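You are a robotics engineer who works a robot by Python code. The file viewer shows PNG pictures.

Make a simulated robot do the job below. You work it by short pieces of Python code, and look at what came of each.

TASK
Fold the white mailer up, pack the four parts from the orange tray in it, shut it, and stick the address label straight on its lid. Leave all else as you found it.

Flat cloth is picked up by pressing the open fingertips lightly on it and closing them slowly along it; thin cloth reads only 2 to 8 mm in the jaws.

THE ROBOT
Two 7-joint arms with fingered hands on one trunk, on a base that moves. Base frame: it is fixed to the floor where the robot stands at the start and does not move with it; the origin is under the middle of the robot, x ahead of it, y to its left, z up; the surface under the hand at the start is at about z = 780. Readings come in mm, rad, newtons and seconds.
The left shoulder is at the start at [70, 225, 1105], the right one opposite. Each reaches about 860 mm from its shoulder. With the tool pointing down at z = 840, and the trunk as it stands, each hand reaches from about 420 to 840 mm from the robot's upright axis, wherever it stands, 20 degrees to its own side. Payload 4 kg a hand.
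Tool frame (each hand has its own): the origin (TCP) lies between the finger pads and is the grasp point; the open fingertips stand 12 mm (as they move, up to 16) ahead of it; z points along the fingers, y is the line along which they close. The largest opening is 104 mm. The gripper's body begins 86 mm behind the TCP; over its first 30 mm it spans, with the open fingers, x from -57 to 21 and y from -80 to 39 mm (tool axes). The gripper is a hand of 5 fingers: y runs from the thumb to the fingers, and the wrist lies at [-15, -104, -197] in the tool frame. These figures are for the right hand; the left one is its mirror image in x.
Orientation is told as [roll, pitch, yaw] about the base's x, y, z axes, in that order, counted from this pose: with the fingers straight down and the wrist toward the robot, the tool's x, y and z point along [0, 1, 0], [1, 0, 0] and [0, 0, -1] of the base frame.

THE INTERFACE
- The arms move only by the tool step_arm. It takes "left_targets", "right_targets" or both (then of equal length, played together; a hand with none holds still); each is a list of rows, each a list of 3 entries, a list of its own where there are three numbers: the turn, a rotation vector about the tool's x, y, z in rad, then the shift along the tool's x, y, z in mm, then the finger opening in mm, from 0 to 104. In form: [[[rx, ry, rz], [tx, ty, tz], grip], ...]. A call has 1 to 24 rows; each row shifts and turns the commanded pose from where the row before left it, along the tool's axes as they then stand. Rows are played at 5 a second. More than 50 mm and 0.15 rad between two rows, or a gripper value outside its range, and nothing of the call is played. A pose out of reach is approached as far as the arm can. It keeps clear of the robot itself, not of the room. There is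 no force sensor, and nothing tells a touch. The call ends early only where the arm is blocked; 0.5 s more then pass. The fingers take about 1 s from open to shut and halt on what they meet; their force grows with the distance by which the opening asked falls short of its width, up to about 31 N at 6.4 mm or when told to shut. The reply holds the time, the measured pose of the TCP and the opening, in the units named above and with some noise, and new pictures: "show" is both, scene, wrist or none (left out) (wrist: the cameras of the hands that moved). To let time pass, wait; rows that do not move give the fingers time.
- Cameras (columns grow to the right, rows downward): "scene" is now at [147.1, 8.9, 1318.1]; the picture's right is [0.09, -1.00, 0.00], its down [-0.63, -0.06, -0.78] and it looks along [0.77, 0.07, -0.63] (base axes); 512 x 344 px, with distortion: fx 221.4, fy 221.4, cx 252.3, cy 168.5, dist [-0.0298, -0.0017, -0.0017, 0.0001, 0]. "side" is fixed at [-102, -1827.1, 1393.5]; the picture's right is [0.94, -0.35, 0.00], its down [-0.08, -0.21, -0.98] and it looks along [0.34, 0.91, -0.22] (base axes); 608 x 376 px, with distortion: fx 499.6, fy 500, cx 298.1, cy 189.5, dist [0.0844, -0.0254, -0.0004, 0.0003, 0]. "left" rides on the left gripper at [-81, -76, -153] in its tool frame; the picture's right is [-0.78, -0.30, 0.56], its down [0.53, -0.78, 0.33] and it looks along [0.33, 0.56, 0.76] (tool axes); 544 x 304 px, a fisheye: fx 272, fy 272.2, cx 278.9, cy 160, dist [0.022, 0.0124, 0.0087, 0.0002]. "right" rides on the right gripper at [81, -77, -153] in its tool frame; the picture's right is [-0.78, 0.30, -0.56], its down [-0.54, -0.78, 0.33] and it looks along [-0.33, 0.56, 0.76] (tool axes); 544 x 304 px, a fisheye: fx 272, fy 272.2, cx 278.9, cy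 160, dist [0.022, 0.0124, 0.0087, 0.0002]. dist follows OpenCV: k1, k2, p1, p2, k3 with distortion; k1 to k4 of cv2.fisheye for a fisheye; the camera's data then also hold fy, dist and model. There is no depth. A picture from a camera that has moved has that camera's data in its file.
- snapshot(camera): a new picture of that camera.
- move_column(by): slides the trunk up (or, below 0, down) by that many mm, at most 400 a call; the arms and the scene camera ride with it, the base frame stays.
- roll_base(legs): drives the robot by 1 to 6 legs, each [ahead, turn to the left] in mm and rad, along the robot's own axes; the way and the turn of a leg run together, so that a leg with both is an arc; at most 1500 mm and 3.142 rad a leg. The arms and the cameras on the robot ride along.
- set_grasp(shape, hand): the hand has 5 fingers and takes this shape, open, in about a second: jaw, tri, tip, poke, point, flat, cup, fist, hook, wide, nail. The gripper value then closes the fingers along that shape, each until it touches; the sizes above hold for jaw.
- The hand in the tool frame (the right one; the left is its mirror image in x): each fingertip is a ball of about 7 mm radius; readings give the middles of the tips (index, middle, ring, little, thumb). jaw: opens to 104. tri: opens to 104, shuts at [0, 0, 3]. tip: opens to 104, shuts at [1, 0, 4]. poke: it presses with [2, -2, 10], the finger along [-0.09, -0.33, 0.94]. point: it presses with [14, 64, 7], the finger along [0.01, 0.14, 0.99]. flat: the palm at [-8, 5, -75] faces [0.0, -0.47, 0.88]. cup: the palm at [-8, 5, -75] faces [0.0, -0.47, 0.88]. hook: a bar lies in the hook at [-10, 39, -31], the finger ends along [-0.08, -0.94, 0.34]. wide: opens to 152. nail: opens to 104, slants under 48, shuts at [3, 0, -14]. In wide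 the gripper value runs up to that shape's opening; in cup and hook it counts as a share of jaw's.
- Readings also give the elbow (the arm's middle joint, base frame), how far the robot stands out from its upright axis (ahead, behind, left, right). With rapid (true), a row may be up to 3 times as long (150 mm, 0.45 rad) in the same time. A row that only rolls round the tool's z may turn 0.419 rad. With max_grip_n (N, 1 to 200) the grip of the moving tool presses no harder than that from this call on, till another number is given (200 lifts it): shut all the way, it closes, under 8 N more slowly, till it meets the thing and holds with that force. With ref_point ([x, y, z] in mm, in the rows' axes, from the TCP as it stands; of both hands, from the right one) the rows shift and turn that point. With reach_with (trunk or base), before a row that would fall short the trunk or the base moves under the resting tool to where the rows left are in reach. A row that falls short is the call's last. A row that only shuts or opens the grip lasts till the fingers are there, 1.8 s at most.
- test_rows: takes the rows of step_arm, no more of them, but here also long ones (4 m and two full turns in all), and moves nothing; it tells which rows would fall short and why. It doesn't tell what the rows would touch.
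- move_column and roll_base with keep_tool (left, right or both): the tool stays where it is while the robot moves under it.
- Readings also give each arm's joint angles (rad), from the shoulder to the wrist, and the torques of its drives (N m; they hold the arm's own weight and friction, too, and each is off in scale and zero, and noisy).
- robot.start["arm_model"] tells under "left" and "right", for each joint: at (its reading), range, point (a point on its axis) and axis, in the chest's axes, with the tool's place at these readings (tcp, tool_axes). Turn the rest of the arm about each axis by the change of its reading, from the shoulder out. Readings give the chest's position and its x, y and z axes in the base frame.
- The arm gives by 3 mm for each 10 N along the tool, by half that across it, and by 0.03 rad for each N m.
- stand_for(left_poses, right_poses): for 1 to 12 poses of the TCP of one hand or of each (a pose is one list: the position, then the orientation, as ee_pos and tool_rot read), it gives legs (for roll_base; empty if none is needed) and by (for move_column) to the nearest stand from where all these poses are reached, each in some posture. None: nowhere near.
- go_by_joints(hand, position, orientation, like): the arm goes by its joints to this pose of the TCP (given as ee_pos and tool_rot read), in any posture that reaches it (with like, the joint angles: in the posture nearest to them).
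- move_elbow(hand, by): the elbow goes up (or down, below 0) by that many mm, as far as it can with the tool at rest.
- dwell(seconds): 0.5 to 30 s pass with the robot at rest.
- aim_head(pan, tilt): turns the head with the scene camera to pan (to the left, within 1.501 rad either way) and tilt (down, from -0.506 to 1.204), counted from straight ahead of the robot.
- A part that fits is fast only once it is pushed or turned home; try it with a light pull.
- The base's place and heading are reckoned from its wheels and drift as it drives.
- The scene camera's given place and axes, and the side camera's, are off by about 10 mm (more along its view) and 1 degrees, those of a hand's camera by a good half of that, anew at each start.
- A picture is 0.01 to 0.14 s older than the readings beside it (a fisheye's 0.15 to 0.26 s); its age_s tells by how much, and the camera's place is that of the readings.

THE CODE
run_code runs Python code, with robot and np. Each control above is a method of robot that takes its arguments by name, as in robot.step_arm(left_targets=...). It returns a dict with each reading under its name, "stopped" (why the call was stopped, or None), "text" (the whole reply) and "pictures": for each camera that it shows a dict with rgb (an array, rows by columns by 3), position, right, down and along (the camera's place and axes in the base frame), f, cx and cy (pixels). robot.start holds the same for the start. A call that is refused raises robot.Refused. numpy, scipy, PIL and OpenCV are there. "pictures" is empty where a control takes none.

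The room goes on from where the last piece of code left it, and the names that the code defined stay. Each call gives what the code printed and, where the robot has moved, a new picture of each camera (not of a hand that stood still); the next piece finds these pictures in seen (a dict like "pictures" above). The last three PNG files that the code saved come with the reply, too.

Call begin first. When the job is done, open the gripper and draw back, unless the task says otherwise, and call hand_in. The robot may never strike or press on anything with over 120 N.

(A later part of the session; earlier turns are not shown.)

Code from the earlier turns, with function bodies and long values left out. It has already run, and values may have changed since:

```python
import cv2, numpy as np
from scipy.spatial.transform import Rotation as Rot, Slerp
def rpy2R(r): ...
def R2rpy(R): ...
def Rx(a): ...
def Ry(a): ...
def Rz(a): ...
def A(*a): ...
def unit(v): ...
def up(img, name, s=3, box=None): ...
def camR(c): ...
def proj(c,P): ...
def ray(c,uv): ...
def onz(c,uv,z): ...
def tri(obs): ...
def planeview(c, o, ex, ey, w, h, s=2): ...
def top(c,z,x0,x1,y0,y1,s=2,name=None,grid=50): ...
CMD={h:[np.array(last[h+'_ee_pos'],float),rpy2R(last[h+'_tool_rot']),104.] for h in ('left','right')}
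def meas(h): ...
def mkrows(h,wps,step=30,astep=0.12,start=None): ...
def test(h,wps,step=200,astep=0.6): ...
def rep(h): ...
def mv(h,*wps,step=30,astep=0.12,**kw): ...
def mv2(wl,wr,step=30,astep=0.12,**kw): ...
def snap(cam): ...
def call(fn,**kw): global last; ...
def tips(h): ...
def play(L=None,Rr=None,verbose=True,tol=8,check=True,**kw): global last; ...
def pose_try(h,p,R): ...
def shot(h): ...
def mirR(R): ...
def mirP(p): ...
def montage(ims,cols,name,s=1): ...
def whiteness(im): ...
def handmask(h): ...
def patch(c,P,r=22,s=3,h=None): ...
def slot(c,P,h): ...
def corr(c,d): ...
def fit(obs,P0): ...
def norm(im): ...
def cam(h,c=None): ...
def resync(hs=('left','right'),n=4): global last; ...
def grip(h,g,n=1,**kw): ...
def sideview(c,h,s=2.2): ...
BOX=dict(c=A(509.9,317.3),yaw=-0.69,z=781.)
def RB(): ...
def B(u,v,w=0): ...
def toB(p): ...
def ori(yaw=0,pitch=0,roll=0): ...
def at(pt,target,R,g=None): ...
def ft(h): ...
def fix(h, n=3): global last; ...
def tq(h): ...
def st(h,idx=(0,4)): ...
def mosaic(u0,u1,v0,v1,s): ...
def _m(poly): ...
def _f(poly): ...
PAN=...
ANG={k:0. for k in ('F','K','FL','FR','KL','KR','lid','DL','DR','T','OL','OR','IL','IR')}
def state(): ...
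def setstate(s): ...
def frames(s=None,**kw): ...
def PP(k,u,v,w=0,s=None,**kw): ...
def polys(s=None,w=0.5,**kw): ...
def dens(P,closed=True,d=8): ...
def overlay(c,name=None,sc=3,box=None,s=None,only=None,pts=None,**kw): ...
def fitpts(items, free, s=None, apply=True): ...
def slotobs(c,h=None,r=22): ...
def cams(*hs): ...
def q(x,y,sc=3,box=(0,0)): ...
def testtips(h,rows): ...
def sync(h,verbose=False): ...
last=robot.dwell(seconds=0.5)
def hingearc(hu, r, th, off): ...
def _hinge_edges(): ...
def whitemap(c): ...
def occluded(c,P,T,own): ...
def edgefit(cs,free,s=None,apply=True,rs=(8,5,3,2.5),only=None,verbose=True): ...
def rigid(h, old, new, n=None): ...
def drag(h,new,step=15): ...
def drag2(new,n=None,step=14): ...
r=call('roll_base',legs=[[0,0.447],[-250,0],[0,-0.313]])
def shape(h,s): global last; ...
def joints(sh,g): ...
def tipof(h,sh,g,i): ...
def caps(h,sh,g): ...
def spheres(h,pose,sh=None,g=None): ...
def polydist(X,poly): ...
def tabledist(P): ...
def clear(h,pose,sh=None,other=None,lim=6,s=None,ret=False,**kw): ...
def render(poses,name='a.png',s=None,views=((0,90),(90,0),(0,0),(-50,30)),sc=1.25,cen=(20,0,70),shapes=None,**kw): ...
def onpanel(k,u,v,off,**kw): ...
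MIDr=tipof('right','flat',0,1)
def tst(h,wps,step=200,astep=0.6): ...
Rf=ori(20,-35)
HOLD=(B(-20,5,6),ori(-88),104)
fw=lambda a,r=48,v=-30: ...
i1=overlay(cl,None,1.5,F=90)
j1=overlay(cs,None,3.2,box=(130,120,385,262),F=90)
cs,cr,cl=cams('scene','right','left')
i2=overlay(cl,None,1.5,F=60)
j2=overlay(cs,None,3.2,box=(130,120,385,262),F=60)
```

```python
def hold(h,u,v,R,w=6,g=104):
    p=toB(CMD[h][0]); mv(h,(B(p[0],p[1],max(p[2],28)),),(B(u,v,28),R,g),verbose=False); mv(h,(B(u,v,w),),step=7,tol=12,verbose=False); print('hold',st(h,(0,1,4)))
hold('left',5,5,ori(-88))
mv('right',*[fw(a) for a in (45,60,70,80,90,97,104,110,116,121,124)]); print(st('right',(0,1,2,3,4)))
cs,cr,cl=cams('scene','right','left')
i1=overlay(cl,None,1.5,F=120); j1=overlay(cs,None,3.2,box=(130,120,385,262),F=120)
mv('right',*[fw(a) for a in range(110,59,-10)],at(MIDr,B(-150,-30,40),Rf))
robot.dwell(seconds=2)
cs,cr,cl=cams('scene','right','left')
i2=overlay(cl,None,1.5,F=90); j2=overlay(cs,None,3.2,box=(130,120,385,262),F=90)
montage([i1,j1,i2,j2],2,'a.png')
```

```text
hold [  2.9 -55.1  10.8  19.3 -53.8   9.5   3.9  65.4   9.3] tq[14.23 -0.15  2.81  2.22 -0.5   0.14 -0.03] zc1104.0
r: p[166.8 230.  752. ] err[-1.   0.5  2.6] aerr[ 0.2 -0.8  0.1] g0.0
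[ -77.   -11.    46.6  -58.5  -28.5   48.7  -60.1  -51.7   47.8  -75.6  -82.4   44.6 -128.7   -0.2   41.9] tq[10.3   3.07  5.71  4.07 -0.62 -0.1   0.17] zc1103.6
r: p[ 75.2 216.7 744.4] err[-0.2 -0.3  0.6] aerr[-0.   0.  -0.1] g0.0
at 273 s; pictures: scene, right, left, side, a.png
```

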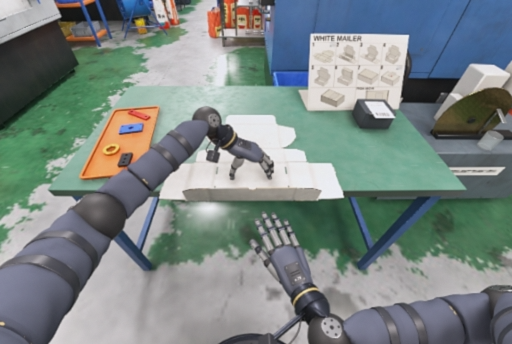

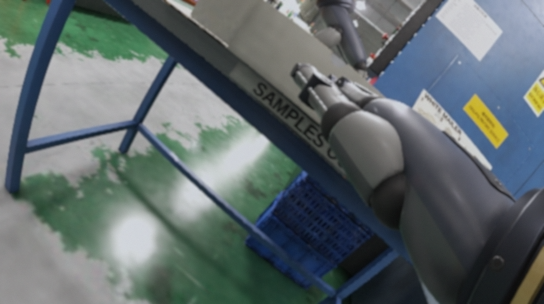

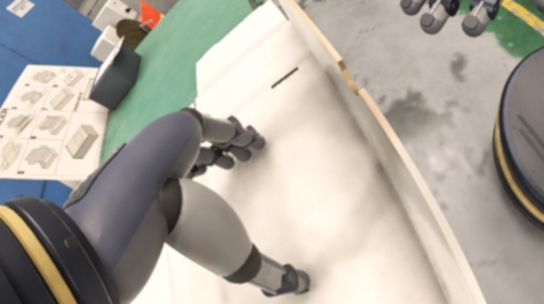

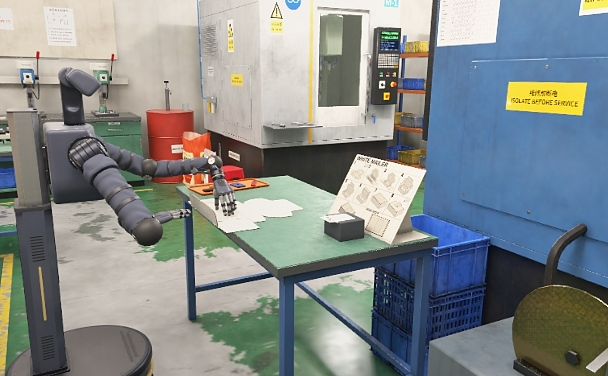

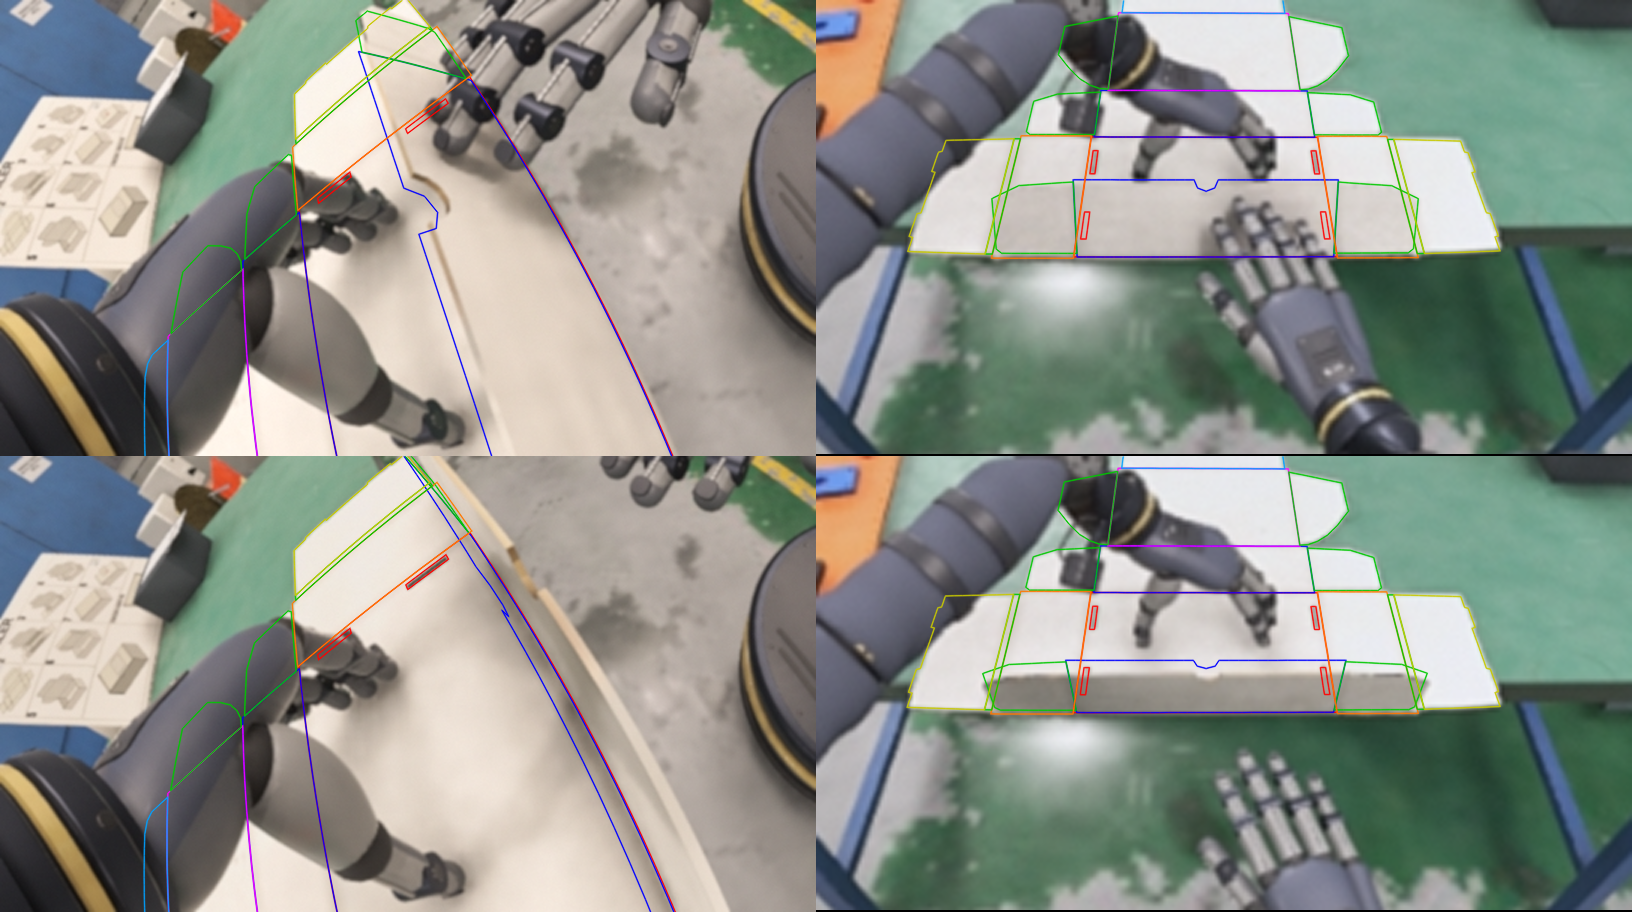

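```python
hold('left',18,5,ori(-88))
Rf=ori(20,-25)
fw=lambda a,r=50,v=-30: at(MIDr,PP('F',-76.5-r,v,-8.5,F=a),Rf)
print(clear('right',fw(140),F=134)); print(clear('left',CMD['left'],F=135,other=fw(140)))
mv('right',*[fw(a) for a in (70,80,90,100,110,118,125,131,136,140,142)]); print(st('right',(0,1,2,3,4)))
cs,cr,cl=cams('scene','right','left')
i1=overlay(cl,None,1.5,F=133); j1=overlay(cs,None,3.2,box=(130,120,385,262),F=133)
mv('right',*[fw(a) for a in range(130,69,-10)],at(MIDr,B(-150,-30,50),Rf))
robot.dwell(seconds=2)
cs,cr,cl=cams('scene','right','left')
i2=overlay(cl,None,1.5,F=90); j2=overlay(cs,None,3.2,box=(130,120,385,262),F=90)
montage([i1,j1,i2,j2],2,'a.png')
```

```text
hold [ 14.9 -54.2  11.3  31.9 -51.8   9.4  17.   64.7   9.1] tq[14.25 -0.36  2.3   2.75 -0.18  0.09 -0.02] zc1102.0
F:m3/-4.8/out
base:m3/-7.0/in table:m3/-5.2
r: p[169.2 227.4 758.2] err[-2.   1.5  1.6] aerr[ 0.1 -1.   0.3] g0.0
[ -63.8   -9.4   40.7  -45.8  -26.7   43.6  -45.4  -51.7   41.6  -62.2  -80.8   43.  -115.6    1.3   43.6] tq[11.6   2.76  6.43  3.29 -0.72 -0.22  0.14] zc1104.3
r: p[ 64.6 213.3 769. ] err[0.1 1.9 0.9] aerr[-0.1 -0.  -0.1] g0.0
at 288 s; pictures: scene, right, left, side, a.png
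```

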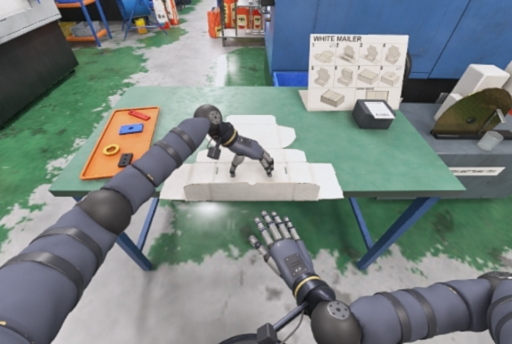

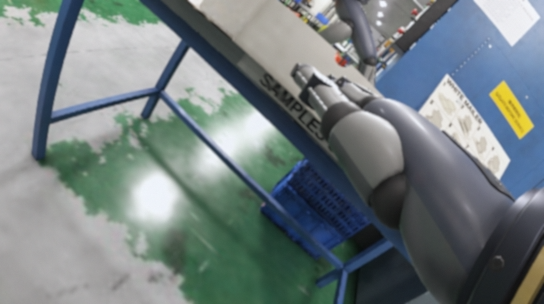

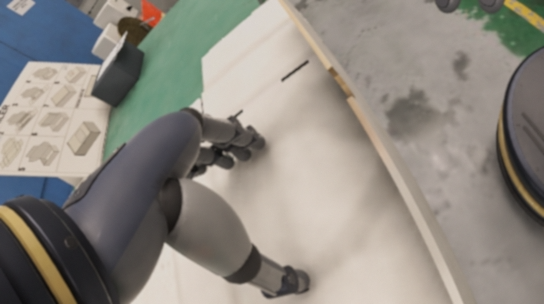

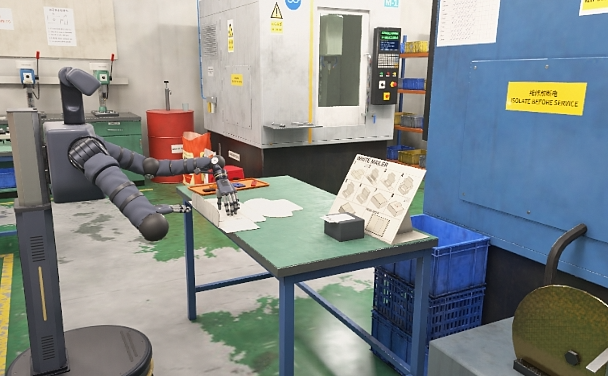

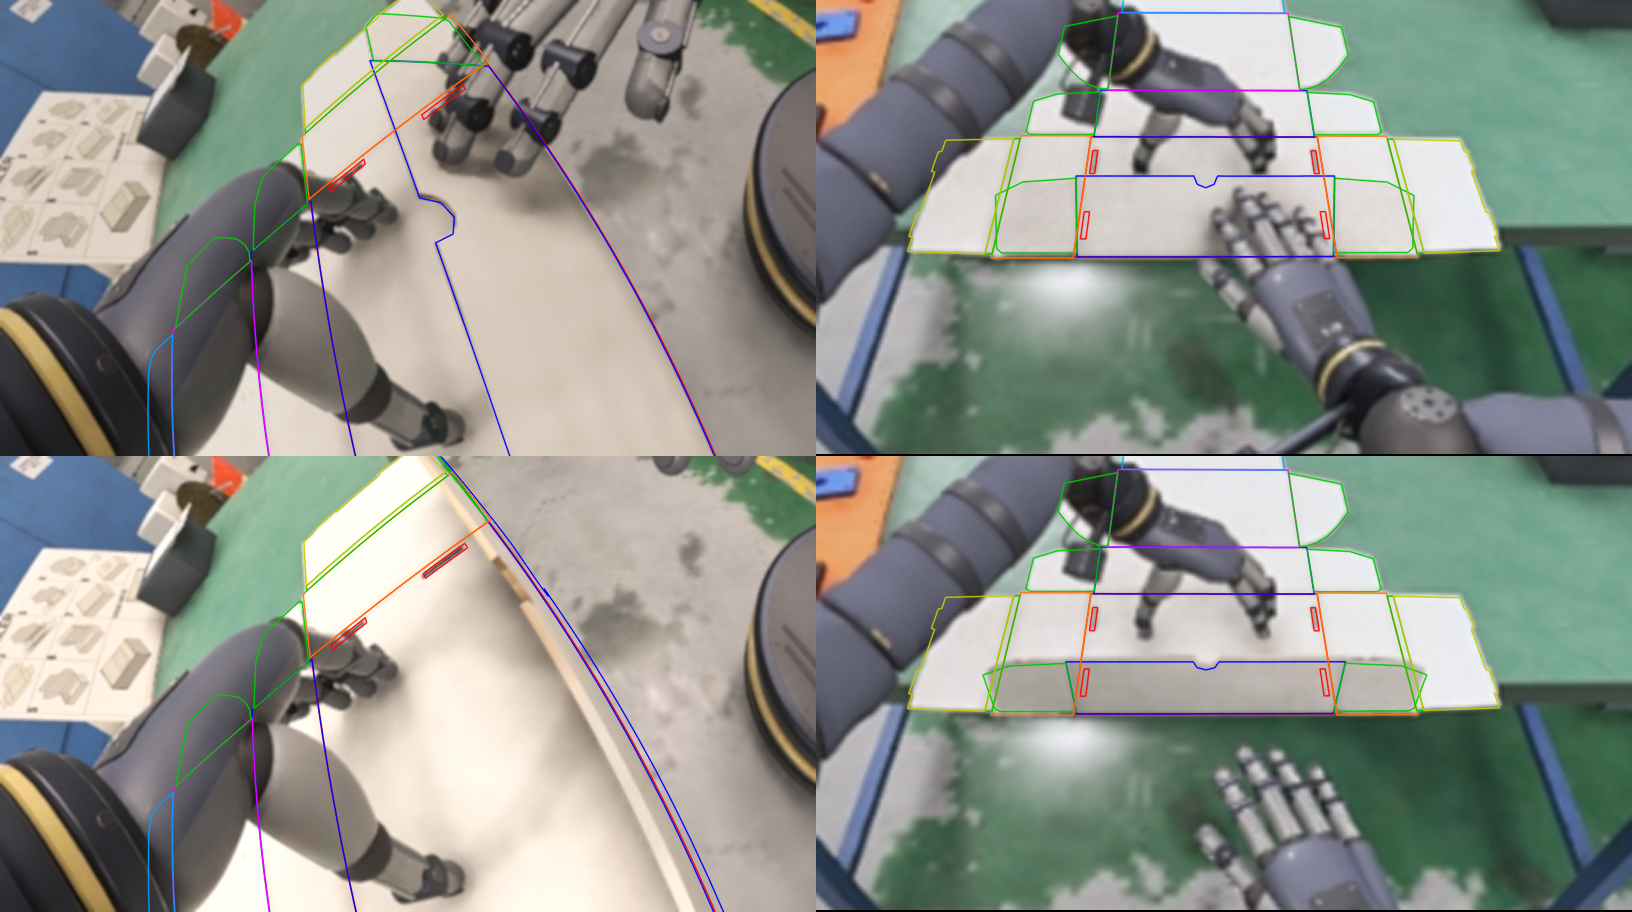

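```python
ANG['F']=95.
lib7=r'''
AM={h:{k:np.array(v,float) for k,v in robot.start['arm_model'][h].items()} for h in ('left','right')}
def _rot(a,t):
    K=np.array([[0,-a[2],a[1]],[a[2],0,-a[0]],[-a[1],a[0],0]]); return np.eye(3)+np.sin(t)*K+(1-np.cos(t))*K@K
def fk(h,q):
    m=AM[h]; R=np.eye(3); t=np.zeros(3); P=[];X=[]
    for i in range(7):
        a=unit(m['axis'][i]); P.append(R@m['point'][i]+t); X.append(R@a)
        Ri=_rot(a,q[i]-m['at'][i]); t=t+R@(m['point'][i]-Ri@m['point'][i]); R=R@Ri
    return R@m['tcp']+t,R@m['tool_axes'].T,np.array(P),np.array(X)
def chest(dx=0,dz=0,dy=0):
    R=np.array(last['chest axes']).T; return np.array(last['chest position'])+R@A(dx,dy,dz),R
def ik(h,pose,q0,ch=None,it=60):
    cp,cR=ch or chest(); p=(pose[0]-cp)@cR; R=cR.T@pose[1]; q=np.array(q0,float); lo,hi=AM[h]['range'].T; lo=lo+.04; hi=hi-.04
    for k in range(it):
        p1,R1,P,X=fk(h,q); e=np.concatenate([(p-p1)/200,Rot.from_matrix(R@R1.T).as_rotvec()])
        J=np.concatenate([np.cross(X,p1-P).T/200,X.T]); w=np.ones(7)
        s=(2*q-lo-hi)/(hi-lo); n=-0.25*s**5
        for rep_ in range(3):
            Jw=J*w; Ji=Jw.T@np.linalg.inv(Jw@Jw.T+1e-3*np.eye(6)); nn=n*w*(k<it-12); dq=Ji@e+nn-Ji@(Jw@nn)
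            bad=((q>=hi-1e-6)&(dq>0))|((q<=lo+1e-6)&(dq<0))
            if not bad.any(): break
            w[bad]=0
        q=np.clip(q+dq*min(1,.3/(np.abs(dq).max()+1e-9)),lo,hi)
    p1,R1,P,X=fk(h,q); err=np.linalg.norm(p-p1)+200*np.linalg.norm(Rot.from_matrix(R@R1.T).as_rotvec())
    return q,err,float(np.min(np.minimum(q-lo,hi-q))),P@cR.T+cp
def ikpath(h,poses,ch=None,q0=None,verbose=False):
    q=np.array(q0 if q0 is not None else last[h+'_joint angles']); out=[]
    for ps in poses:
        q,e,m,P=ik(h,ps,q,ch,40); out.append(f'{e:.0f}/{m:.2f}')
        if verbose: print(np.round(q,2),round(e),'elbow',np.round(toB(P[3])))
    return ' '.join(out)
'''
open('lib7.py','w').write(lib7); exec(lib7)
for h in ('left','right'):
    p,R,P,X=fk(h,last[h+'_joint angles']); cp,cR=chest(); print(cR@p+cp-meas(h)[0], cR@P[3]+cp-last[h+'_elbow'])
PKl=tipof('left','poke',0,0); MDl=tipof('left','jaw',104,1); PTr=tipof('right','point',0,0)
Lp=[at(PKl,B(-58,10,8),ori(-80,0,0)),(B(35,0,8),ori(-88)),at(MDl,B(-5,-20,8),ori(-10,-5))]
Rp=[at(MIDr,B(200,-200,10),ori(70,-25)),at(MIDr,B(200,-90,10),ori(70,-25)),at(MIDr,B(160,-90,100),ori(70,-25)),at(PTr,B(85,-90,100),ori(85,-50)),at(PTr,B(20,-90,80),ori(85,-45))]
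for dx in (100,150,200):
    for dz in (-80,0,80):
        print(dx,dz,'L',ikpath('left',Lp,chest(dx,dz)),' R',ikpath('right',Rp,chest(dx,dz)))
```

```text
[-0.351 -1.499  0.87 ] [-0.732 -1.076  0.21 ]
[-0.21  -1.176 -0.05 ] [-1.411  2.059  0.105]
100 -80 L 0/0.49 0/0.74 0/0.27  R 0/0.72 0/0.98 0/1.01 0/0.86 0/0.94
100 0 L 0/0.55 0/0.77 0/0.26  R 0/0.40 0/0.76 0/1.10 0/0.78 0/0.96
100 80 L 0/0.68 0/0.72 0/0.48  R 30/0.30 0/0.26 0/1.06 0/0.64 0/0.87
150 -80 L 0/0.31 0/0.72 0/0.15  R 0/0.85 0/0.99 0/0.84 0/0.97 0/0.74
150 0 L 0/0.38 0/0.79 0/0.13  R 0/0.86 0/1.08 0/0.93 0/0.90 0/0.88
150 80 L 0/0.51 0/0.80 0/0.38  R 0/0.47 0/0.81 0/1.09 0/0.79 0/0.97
200 -80 L 0/0.15 0/0.53 0/0.04  R 0/0.86 0/0.90 0/0.64 0/0.80 0/0.55
200 0 L 0/0.22 0/0.59 0/0.09  R 0/1.03 0/1.06 0/0.72 0/0.95 0/0.70
200 80 L 0/0.36 0/0.72 0/0.29  R 0/0.86 0/1.09 0/0.87 0/0.90 0/0.90
at 288 s; pictures: none, as the robot has not moved
```

```python
mv2([(B(18,5,110),),(B(-40,150,200),ori(-45))],[at(MIDr,B(-150,-150,110),ori(35,-20)),at(MIDr,B(0,-260,170),ori(60,-10))])
r=call('roll_base',legs=[[120,0]]); print(r['robot x, y, heading'])
sync('left');sync('right')
call('aim_head',pan=0,tilt=0.85)
shape('left','poke')
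cs,cr,cl=cams('scene','right','left')
edgefit([cl,cr,cs],['x','y','yaw'],only=[k for k in PAN if k[0]!='F']);
overlay(cs,'a.png',3,box=(80,60,440,304));
for roll in (-15,0,15): print(roll,clear('left',at(PKl,B(-58,10,9),ori(-80,0,roll)),other=False,lim=12))
```

```text
TEST: right hand would fall short: row 2, 3, 4, 5, 6 (row 2: joint 4 at its end (1 is at the shoulder); short by 23.0 mm and 0.035 rad; another posture of the arm reaches the last pose; with reach_with the robot looks for a place from which the rows are in reach)
left fingertips at the last pose, as now bent (base frame): [[275.0, 395.0, 979.0], [285.0, 408.0, 977.0], [297.0, 421.0, 980.0], [302.0, 436.0, 1000.0], [187.0, 469.0, 980.0]]
right fingertips at the last pose, as now bent (base frame): [[301.0, 33.0, 952.0], [327.0, 35.0, 950.0], [343.0, 17.0, 952.0], [355.0, -12.0, 960.0], [259.0, 5.0, 968.0]]
Traceback (most recent call last):
  File "code41", line 2, in <module>
    mv2([(B(18,5,110),),(B(-40,150,200),ori(-45))],[at(MIDr,B(-150,-150,110),ori(35,-20)),at(MIDr,B(0,-260,170),ori(60,-10))])
    ~~~^^^^^^^^^^^^^^^^^^^^^^^^^^^^^^^^^^^^^^^^^^^^^^^^^^^^^^^^^^^^^^^^^^^^^^^^^^^^^^^^^^^^^^^^^^^^^^^^^^^^^^^^^^^^^^^^^^^^^^^
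RuntimeError: out of reach (chunk 0)
at 290 s; pictures: scene, side
```

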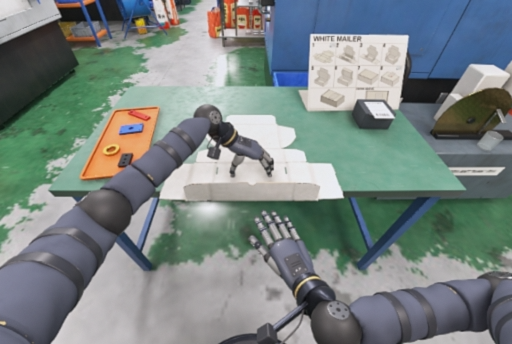

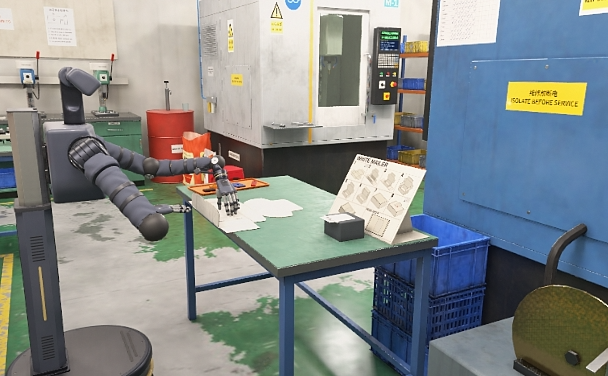

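```python
wr=[at(MIDr,B(-125,-70,60),ori(55,-30)),at(MIDr,B(-105,-120,110),ori(65,-25)),at(MIDr,B(80,-260,150),ori(65,-12))]
def chk(h,wps,other=False,lim=8,**kw):
    rows=mkrows(h,wps,12,0.08); res={}
    for r_ in rows:
        for k,v in clear(h,r_[1],other=other,lim=lim,ret=True,**kw).items():
            d=v[2] if k=='hand' else v[1]
            if k not in res or d<res[k][0]: res[k]=(d,v)
    return ' '.join(f"{k}:{'/'.join(map(str,v[1]))}" for k,v in res.items()) or 'clear'
print(chk('right',wr),tst('right',wr))
mv2([(B(18,5,110),),(B(-20,150,200),ori(-55))],wr)
r=call('roll_base',legs=[[120,0]]); print(r['robot x, y, heading'])
sync('left');sync('right')
call('aim_head',pan=0,tilt=0.85)
shape('left','poke')
cs,cr,cl=cams('scene','right','left')
edgefit([cl,cr,cs],['x','y','yaw'],only=[k for k in PAN if k[0]!='F']);
overlay(cs,'a.png',3,box=(80,60,440,304));
for roll in (-15,0,15): print(roll,clear('left',at(PKl,B(-58,10,9),ori(-80,0,roll)),other=False,lim=12))
```

```text
clear every row is in reach
l: p[251.5 437.7 980.8] err[-0.2 -0.6 -0.2] aerr[-0.  -0.2 -0.2] g95.4 | r: p[365.2 -45.8 887.2] err[-0.8  0.5 -2.2] aerr[0.4 0.3 0.2] g0.0
[-180.2, 232.1, 0.135]
x=295.0(0.2) y=292.6(0.3) yaw=7.8(0.1) n [87, 91, 162] med 0.27
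-15 base:i3/-0.0/in F:t1/1.6/in table:i3/11.1
0 base:i3/-0.0/in F:t1/-14.8/in table:i3/11.1
15 base:i3/-0.0/in F:i1/-10.5/in table:i3/11.1
at 302 s; pictures: scene, right, left, side, a.png
```

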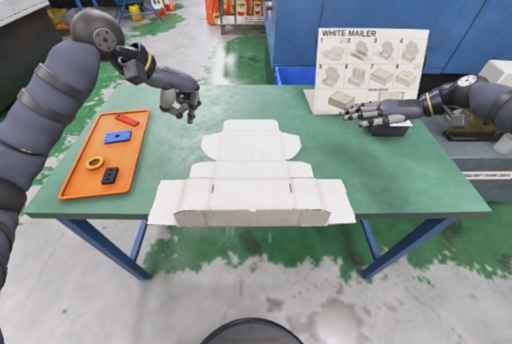

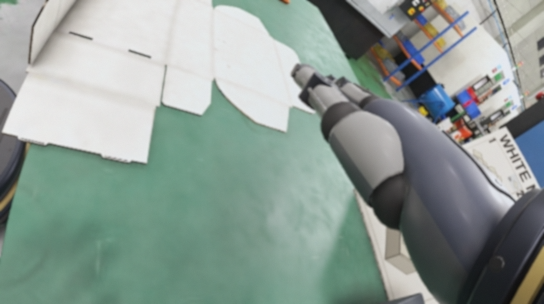

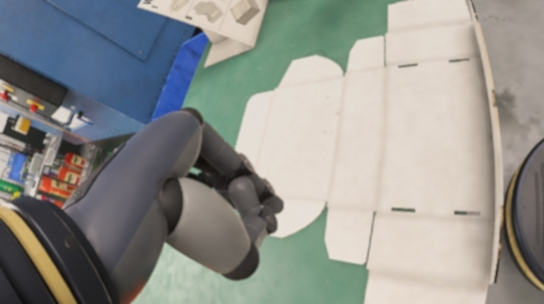

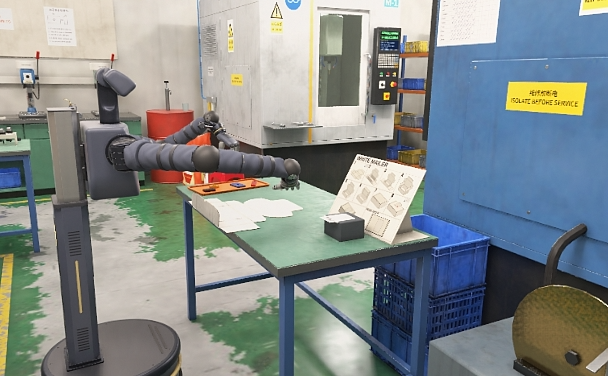

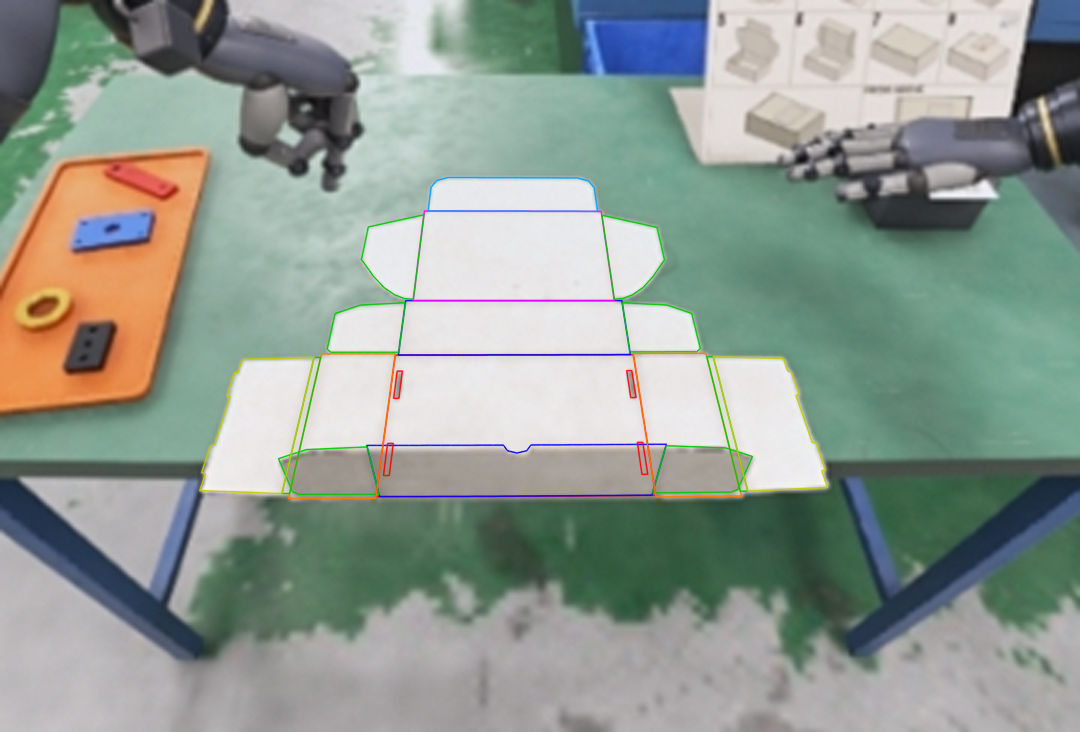

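```python
ANG['F']=93.
TE=[292+3.3]
def tabledist(P):
    e=(P[:,0]-(TE[0]-0.135*P[:,1]))*0.991; z=P[:,2]-BOX['z']
    return np.where(e>0,np.where(z>-30,z,-z-60),np.hypot(e,np.maximum(np.maximum(z,-z-60),0)))
Rs=ori(-100,0,-10)
wl=[at(PKl,B(-40,10,110),Rs),at(PKl,B(-59,10,50),Rs),at(PKl,B(-59,10,14),Rs)]
print(chk('left',wl),tst('left',wl))
Rf=ori(75,-24)
wr=[at(MIDr,B(195,-230,60),Rf),at(MIDr,B(195,-215,11),Rf)]
print(chk('right',wr,lim=15),tst('right',wr))
mv2(wl,wr)
ims=[]
for w in (8,5,2):
    mv('left',at(PKl,B(-59,10,w),Rs),step=2); print(st('left',(0,)))
    cs,cr=cams('scene','right'); ims.append(overlay(cr,None,1.5))
ims.append(overlay(cs,None,2.2,box=(80,90,440,290)))
montage(ims,2,'a.png')
```

```text
F:i1/2.6/in base:i3/5.0/in every row is in reach
table:t1/3.3 every row is in reach
l: p[237.3 293.7 797.8] err[-0.4 -0.7  0.2] aerr[-0.1  0.3  0.1] g0.5 | r: p[495.3  16.5 731.3] err[ 0.  -2.8  0.7] aerr[-0.   0.   0.1] g0.0
l: p[236.6 293.9 792.3] err[-1.1 -0.5  0.7] aerr[-0.   0.2  0. ] g0.5
[-60.4  10.8   8.7] tq[14.8   0.12  5.71  2.84  0.21  0.23 -0.04] zc1103.5
l: p[236.5 293.6 792.5] err[-1.2 -0.8  3.9] aerr[-0.2  0.1 -0.1] g0.5
[-60.8  10.6  10.2] tq[13.49  1.32  4.56  1.94 -0.66  0.25 -0.12] zc1104.2
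l: p[236.5 294.4 787.6] err[-1.2  0.   2. ] aerr[-0.   0.2 -0.1] g0.5
[-59.8  10.1   4.1] tq[13.49  0.64  5.47  2.5  -0.36  0.78 -0.09] zc1104.1
at 310 s; pictures: scene, right, left, side, a.png
```

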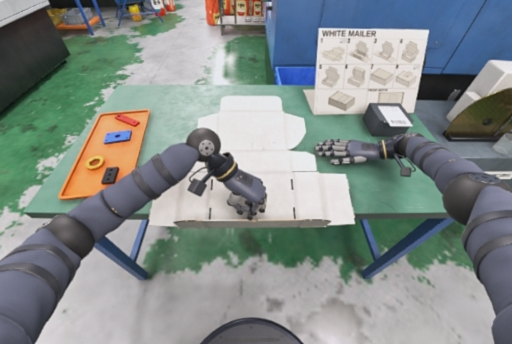

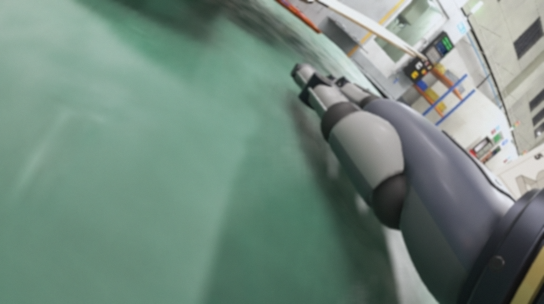

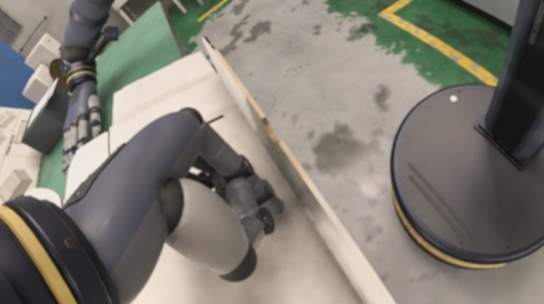

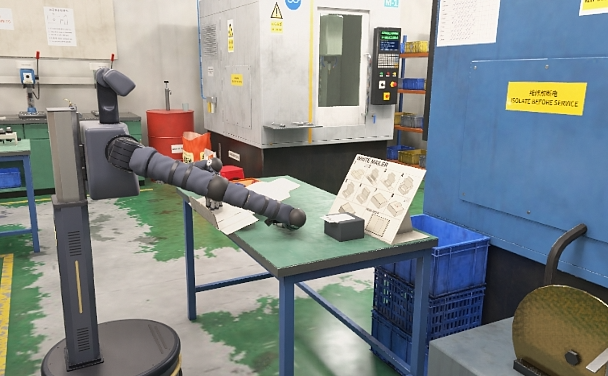

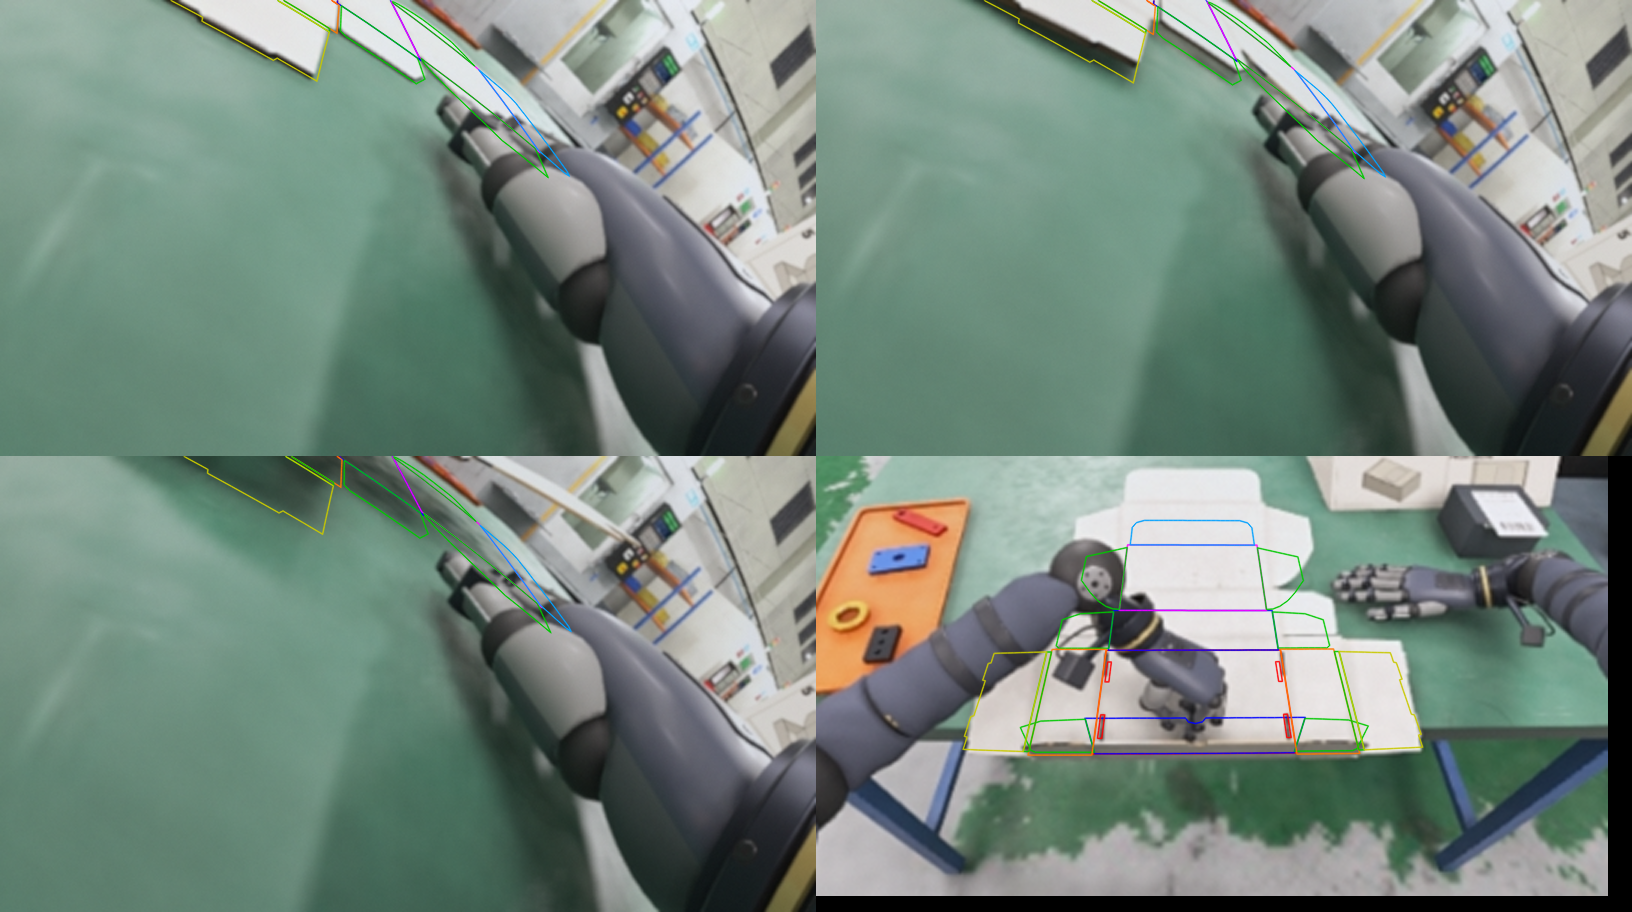

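```python
mv('right',at(MIDr,B(195,-130,14),Rf),at(MIDr,B(195,-60,14),Rf),step=20)
mv('left',at(PKl,B(-59,10,6),Rs),at(PKl,B(-59,10,12),Rs),step=1.5)
mv('left',at(PKl,B(-55,10,50),Rs),at(PKl,B(-30,20,120),Rs))
shape('left','jaw')
cs,cr,cl=cams('scene','right','left')
edgefit([cl,cs],['x','y','yaw'],only=['OL','OR','IL','IR'],apply=False);
overlay(cs,'a.png',3,box=(80,60,440,304));
```

```text
r: p[473.2 171.6 734.8] err[-1.1 -1.3  1.2] aerr[-0.1 -0.1  0.1] g0.0
l: p[238.  295.1 797.5] err[0.3 0.7 1.9] aerr[-0.   0.2  0. ] g0.5
l: p[262.8 309.  903.3] err[-2.3  0.8 -0.3] aerr[-0.   0.2  0. ] g0.5
x=299.0(1.1) y=283.1(1.0) yaw=5.4(0.3) n [3, 33] med 0.38
at 318 s; pictures: scene, right, left, side, a.png
```

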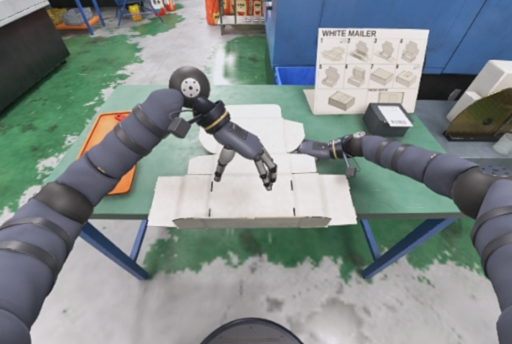

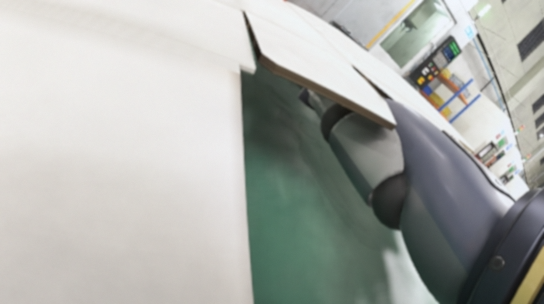

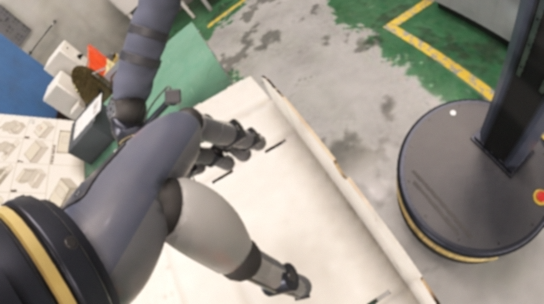

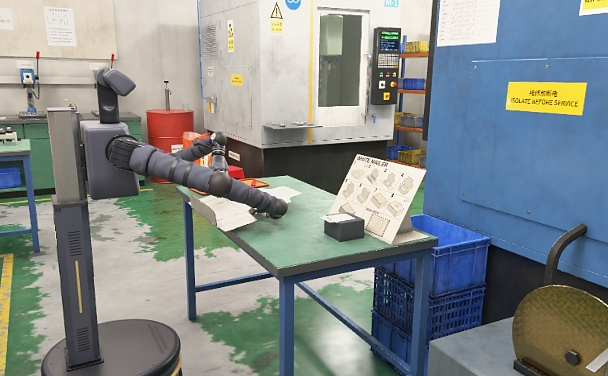

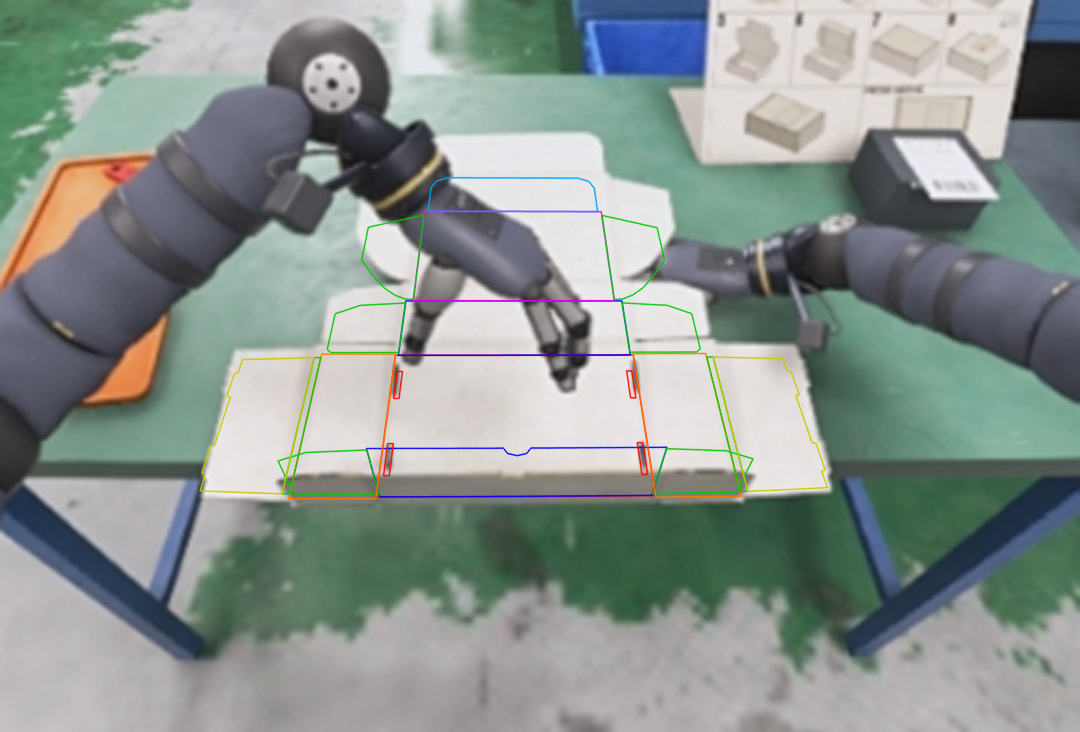

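```python
def touch(h,pose,pans,n,sh=None,target=0.0,**kw):
    # shift pose along n (the outer normal) until it just touches the given panels from outside
    N,P,r=spheres(h,pose,sh); T=frames(None,**kw); best=-1e9
    for k in pans:
        L=(P-T[k][1])@T[k][0]; e=polydist(L[:,:2],PAN[k][3]); m=e<r
        if m.any():
            cosn=-(T[k][0][:,2]@n); need=(L[m,2]+np.sqrt((r[m]+1.2)**2-e[m]**2))/cosn; best=max(best,need.max())
    return (pose[0]+n*(best+target),)+tuple(pose[1:])
def spin(R,deg,axis):  # turn about a box axis
    return RB()@Rot.from_rotvec(np.radians(deg)*unit(axis)).as_matrix()@RB().T@R
HOLD=(B(3,-5,7),ori(-8),40)
print(clear('left',HOLD,other=False,lim=15,K=90))
def kw_(a):
    f=np.clip((a-15)/75,0,1); R=spin(ori(75+17*f,-24-8*f),-45*f,(0,1,0))
    n=-frames(K=a)['K'][0][:,2]
    return touch('right',at(MIDr,PP('K',195+5*f,-60,-20,K=a),R),['K','lid'],n,K=a)
for a in (15,20,30,45,60,75,90,100):
    p_=kw_(a); print(a,np.round(toB(p_[0]+p_[1]@MIDr)),clear('right',p_,other=HOLD,lim=8,K=a))
print(tst('right',[kw_(a) for a in (20,30,45,60,75,90,100)]))
wl=[(B(3,-5,110),ori(-8),40),(B(3,-5,35),)]
print(tst('left',wl+[HOLD]))
```

```text
base:m3/-6.0/in K:m1/10.7/in table:m3/-4.2
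15 [200. -60.  -1.] K:i1/2.8/out KR:t1/-7.4/out lid:i1/0.4/out DR:palm/-8.0/out table:t1/-9.1
20 [200. -60.   9.] K:t3/3.2/out KR:t1/-7.1/out lid:i1/0.4/out DR:palm/-7.2/out table:t1/-2.8
30 [197. -60.  31.] K:t3/0.6/out KR:t1/-4.9/out lid:i1/0.4/out DR:i1/-7.8/out
45 [188. -60.  60.] K:t3/0.4/out KR:t3/1.2/out lid:t3/2.8/out DR:palm/-6.5/out
60 [172. -60.  86.] K:t3/0.4/out KR:t3/1.2/out lid:t3/1.6/out DR:palm/-3.6/out
75 [147. -60. 109.] K:t3/0.4/out KR:t3/2.3/out lid:t3/2.3/out DR:t3/-1.1/out
90 [105. -60. 124.] K:t3/3.6/in KR:t3/6.2/in lid:i1/0.4/out DR:t3/-8.0/out
100 [ 85. -60. 128.] lid:i1/0.4/out DR:t2/-7.6/in
every row is in reach
every row is in reach
at 320 s; pictures: scene, side
```

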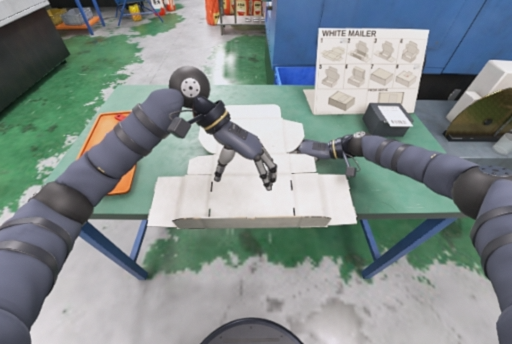

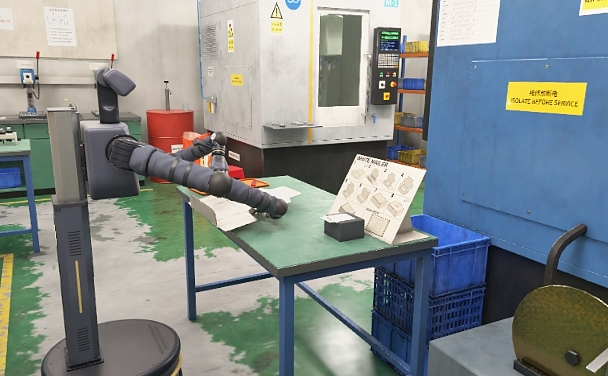

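```python
mv('left',*wl); mv('left',HOLD,step=5,tol=12); print(st('left',(0,1,4)))
mv('right',*[kw_(a) for a in (25,30,37,45,52,60,68,75)],step=15); print(st('right',(0,1,4))); print(st('left',(0,1,4)))
cs,cr,cl=cams('scene','right','left')
ANG['K']=75
edgefit([cl,cr,cs],['x','y','yaw','K','lid'],only=['OL','OR','IL','IR','lid','T','DL','KL'],rs=(14,10,6,4,3));
overlay(cs,'a.png',3,box=(80,20,440,264));
```

```text
l: p[299.3 289.2 813. ] err[ 0.6  1.2 -3. ] aerr[ 0.1  0.2 -0.1] g38.6
l: p[299.9 287.6 795.7] err[ 1.2 -0.4  7.7] aerr[-0.1 -0.9  0. ] g40.0
[ 30.1 -14.6  11.   32.4   2.3  10.9 -22.2  -1.6  11. ] tq[ 7.15  0.36  1.16  1.72  1.17 -0.19 -0.07] zc1105.5
r: p[491.2 176.7 823. ] err[ 0.6 -0.3 -2. ] aerr[-0.2 -0.6 -0.4] g96.0
[ 131.   -69.4   91.8  146.7  -59.5  106.3  105.2 -116.    72.8] tq[18.11  2.39  7.78  3.24  1.27  0.9   0.3 ] zc1105.5
[ 31.1 -17.1  11.9  32.6   0.8  10.7 -22.8  -2.8  11.7] tq[ 9.3   1.36  1.53  0.15  0.59 -0.59 -0.11] zc1105.5
x=287.7(0.4) y=293.3(0.6) yaw=7.0(0.1) K=72.4(1.2) lid=-0.6(1.9) n [2, 14, 95] med 0.27
at 330 s; pictures: scene, right, left, side, a.png
```

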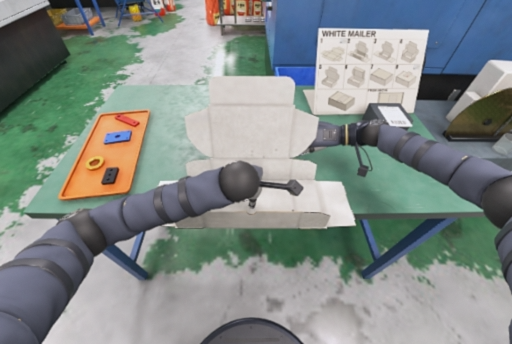

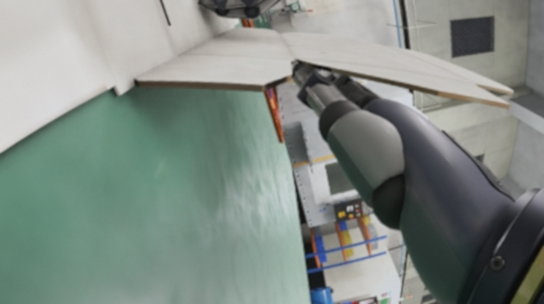

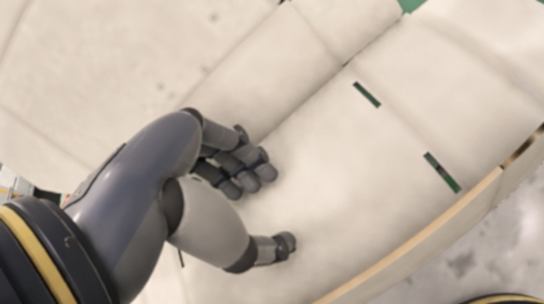

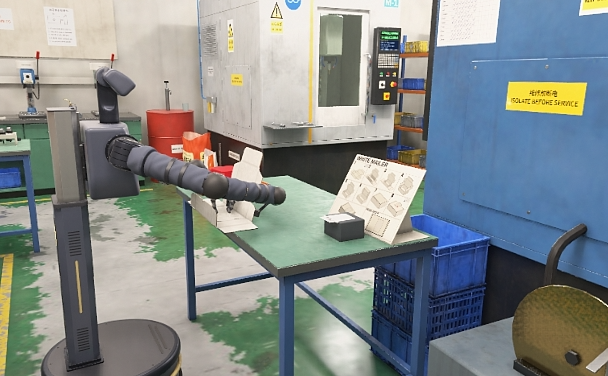

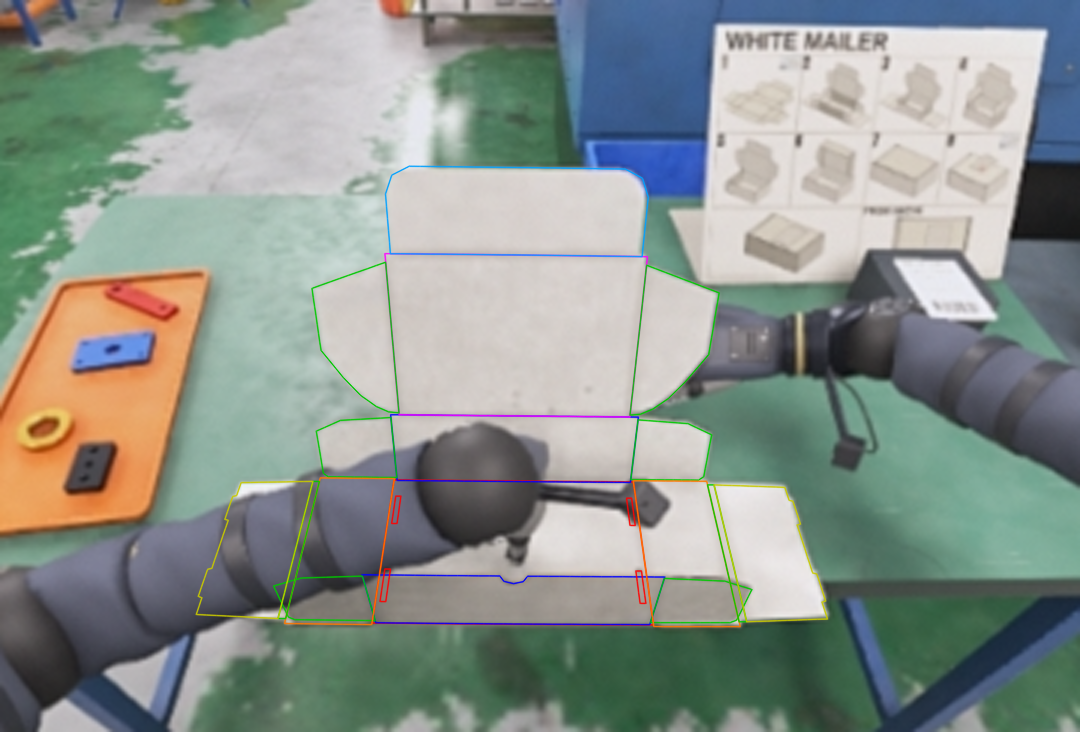

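```python
ANG['lid']=0
mv('right',*[kw_(a) for a in (80,84,88)],step=10)
mv('right',*[kw_(a) for a in (80,70,60,52)],step=15)
mv('left',(B(8,-5,30),),(B(-20,-5,120),),step=15)
cs,cr,cl=cams('scene','right','left')
ANG['K']=55
edgefit([cl,cr,cs],['x','y','yaw','K','lid'],only=['OL','OR','IL','IR','lid','T','DL','KL'],rs=(14,10,6,4,3));
overlay(cs,'a.png',3,box=(80,20,440,264));
```

```text
r: p[458.9 172.2 844. ] err[ 1.2 -1.1 -1.6] aerr[-0.4 -0.7 -0.2] g96.0
r: p[491.1 173.3 785.4] err[-0.5 -1.6  2.1] aerr[ 0.  -0.1 -0.1] g96.0
l: p[268.5 286.5 901.6] err[0.  0.6 0.6] aerr[ 0.2 -0.  -0.1] g39.8
x=285.8(0.3) y=293.4(0.5) yaw=5.7(0.1) K=54.3(2.0) lid=-4.7(2.8) n [41, 13, 94] med 0.48
at 337 s; pictures: scene, right, left, side, a.png
```

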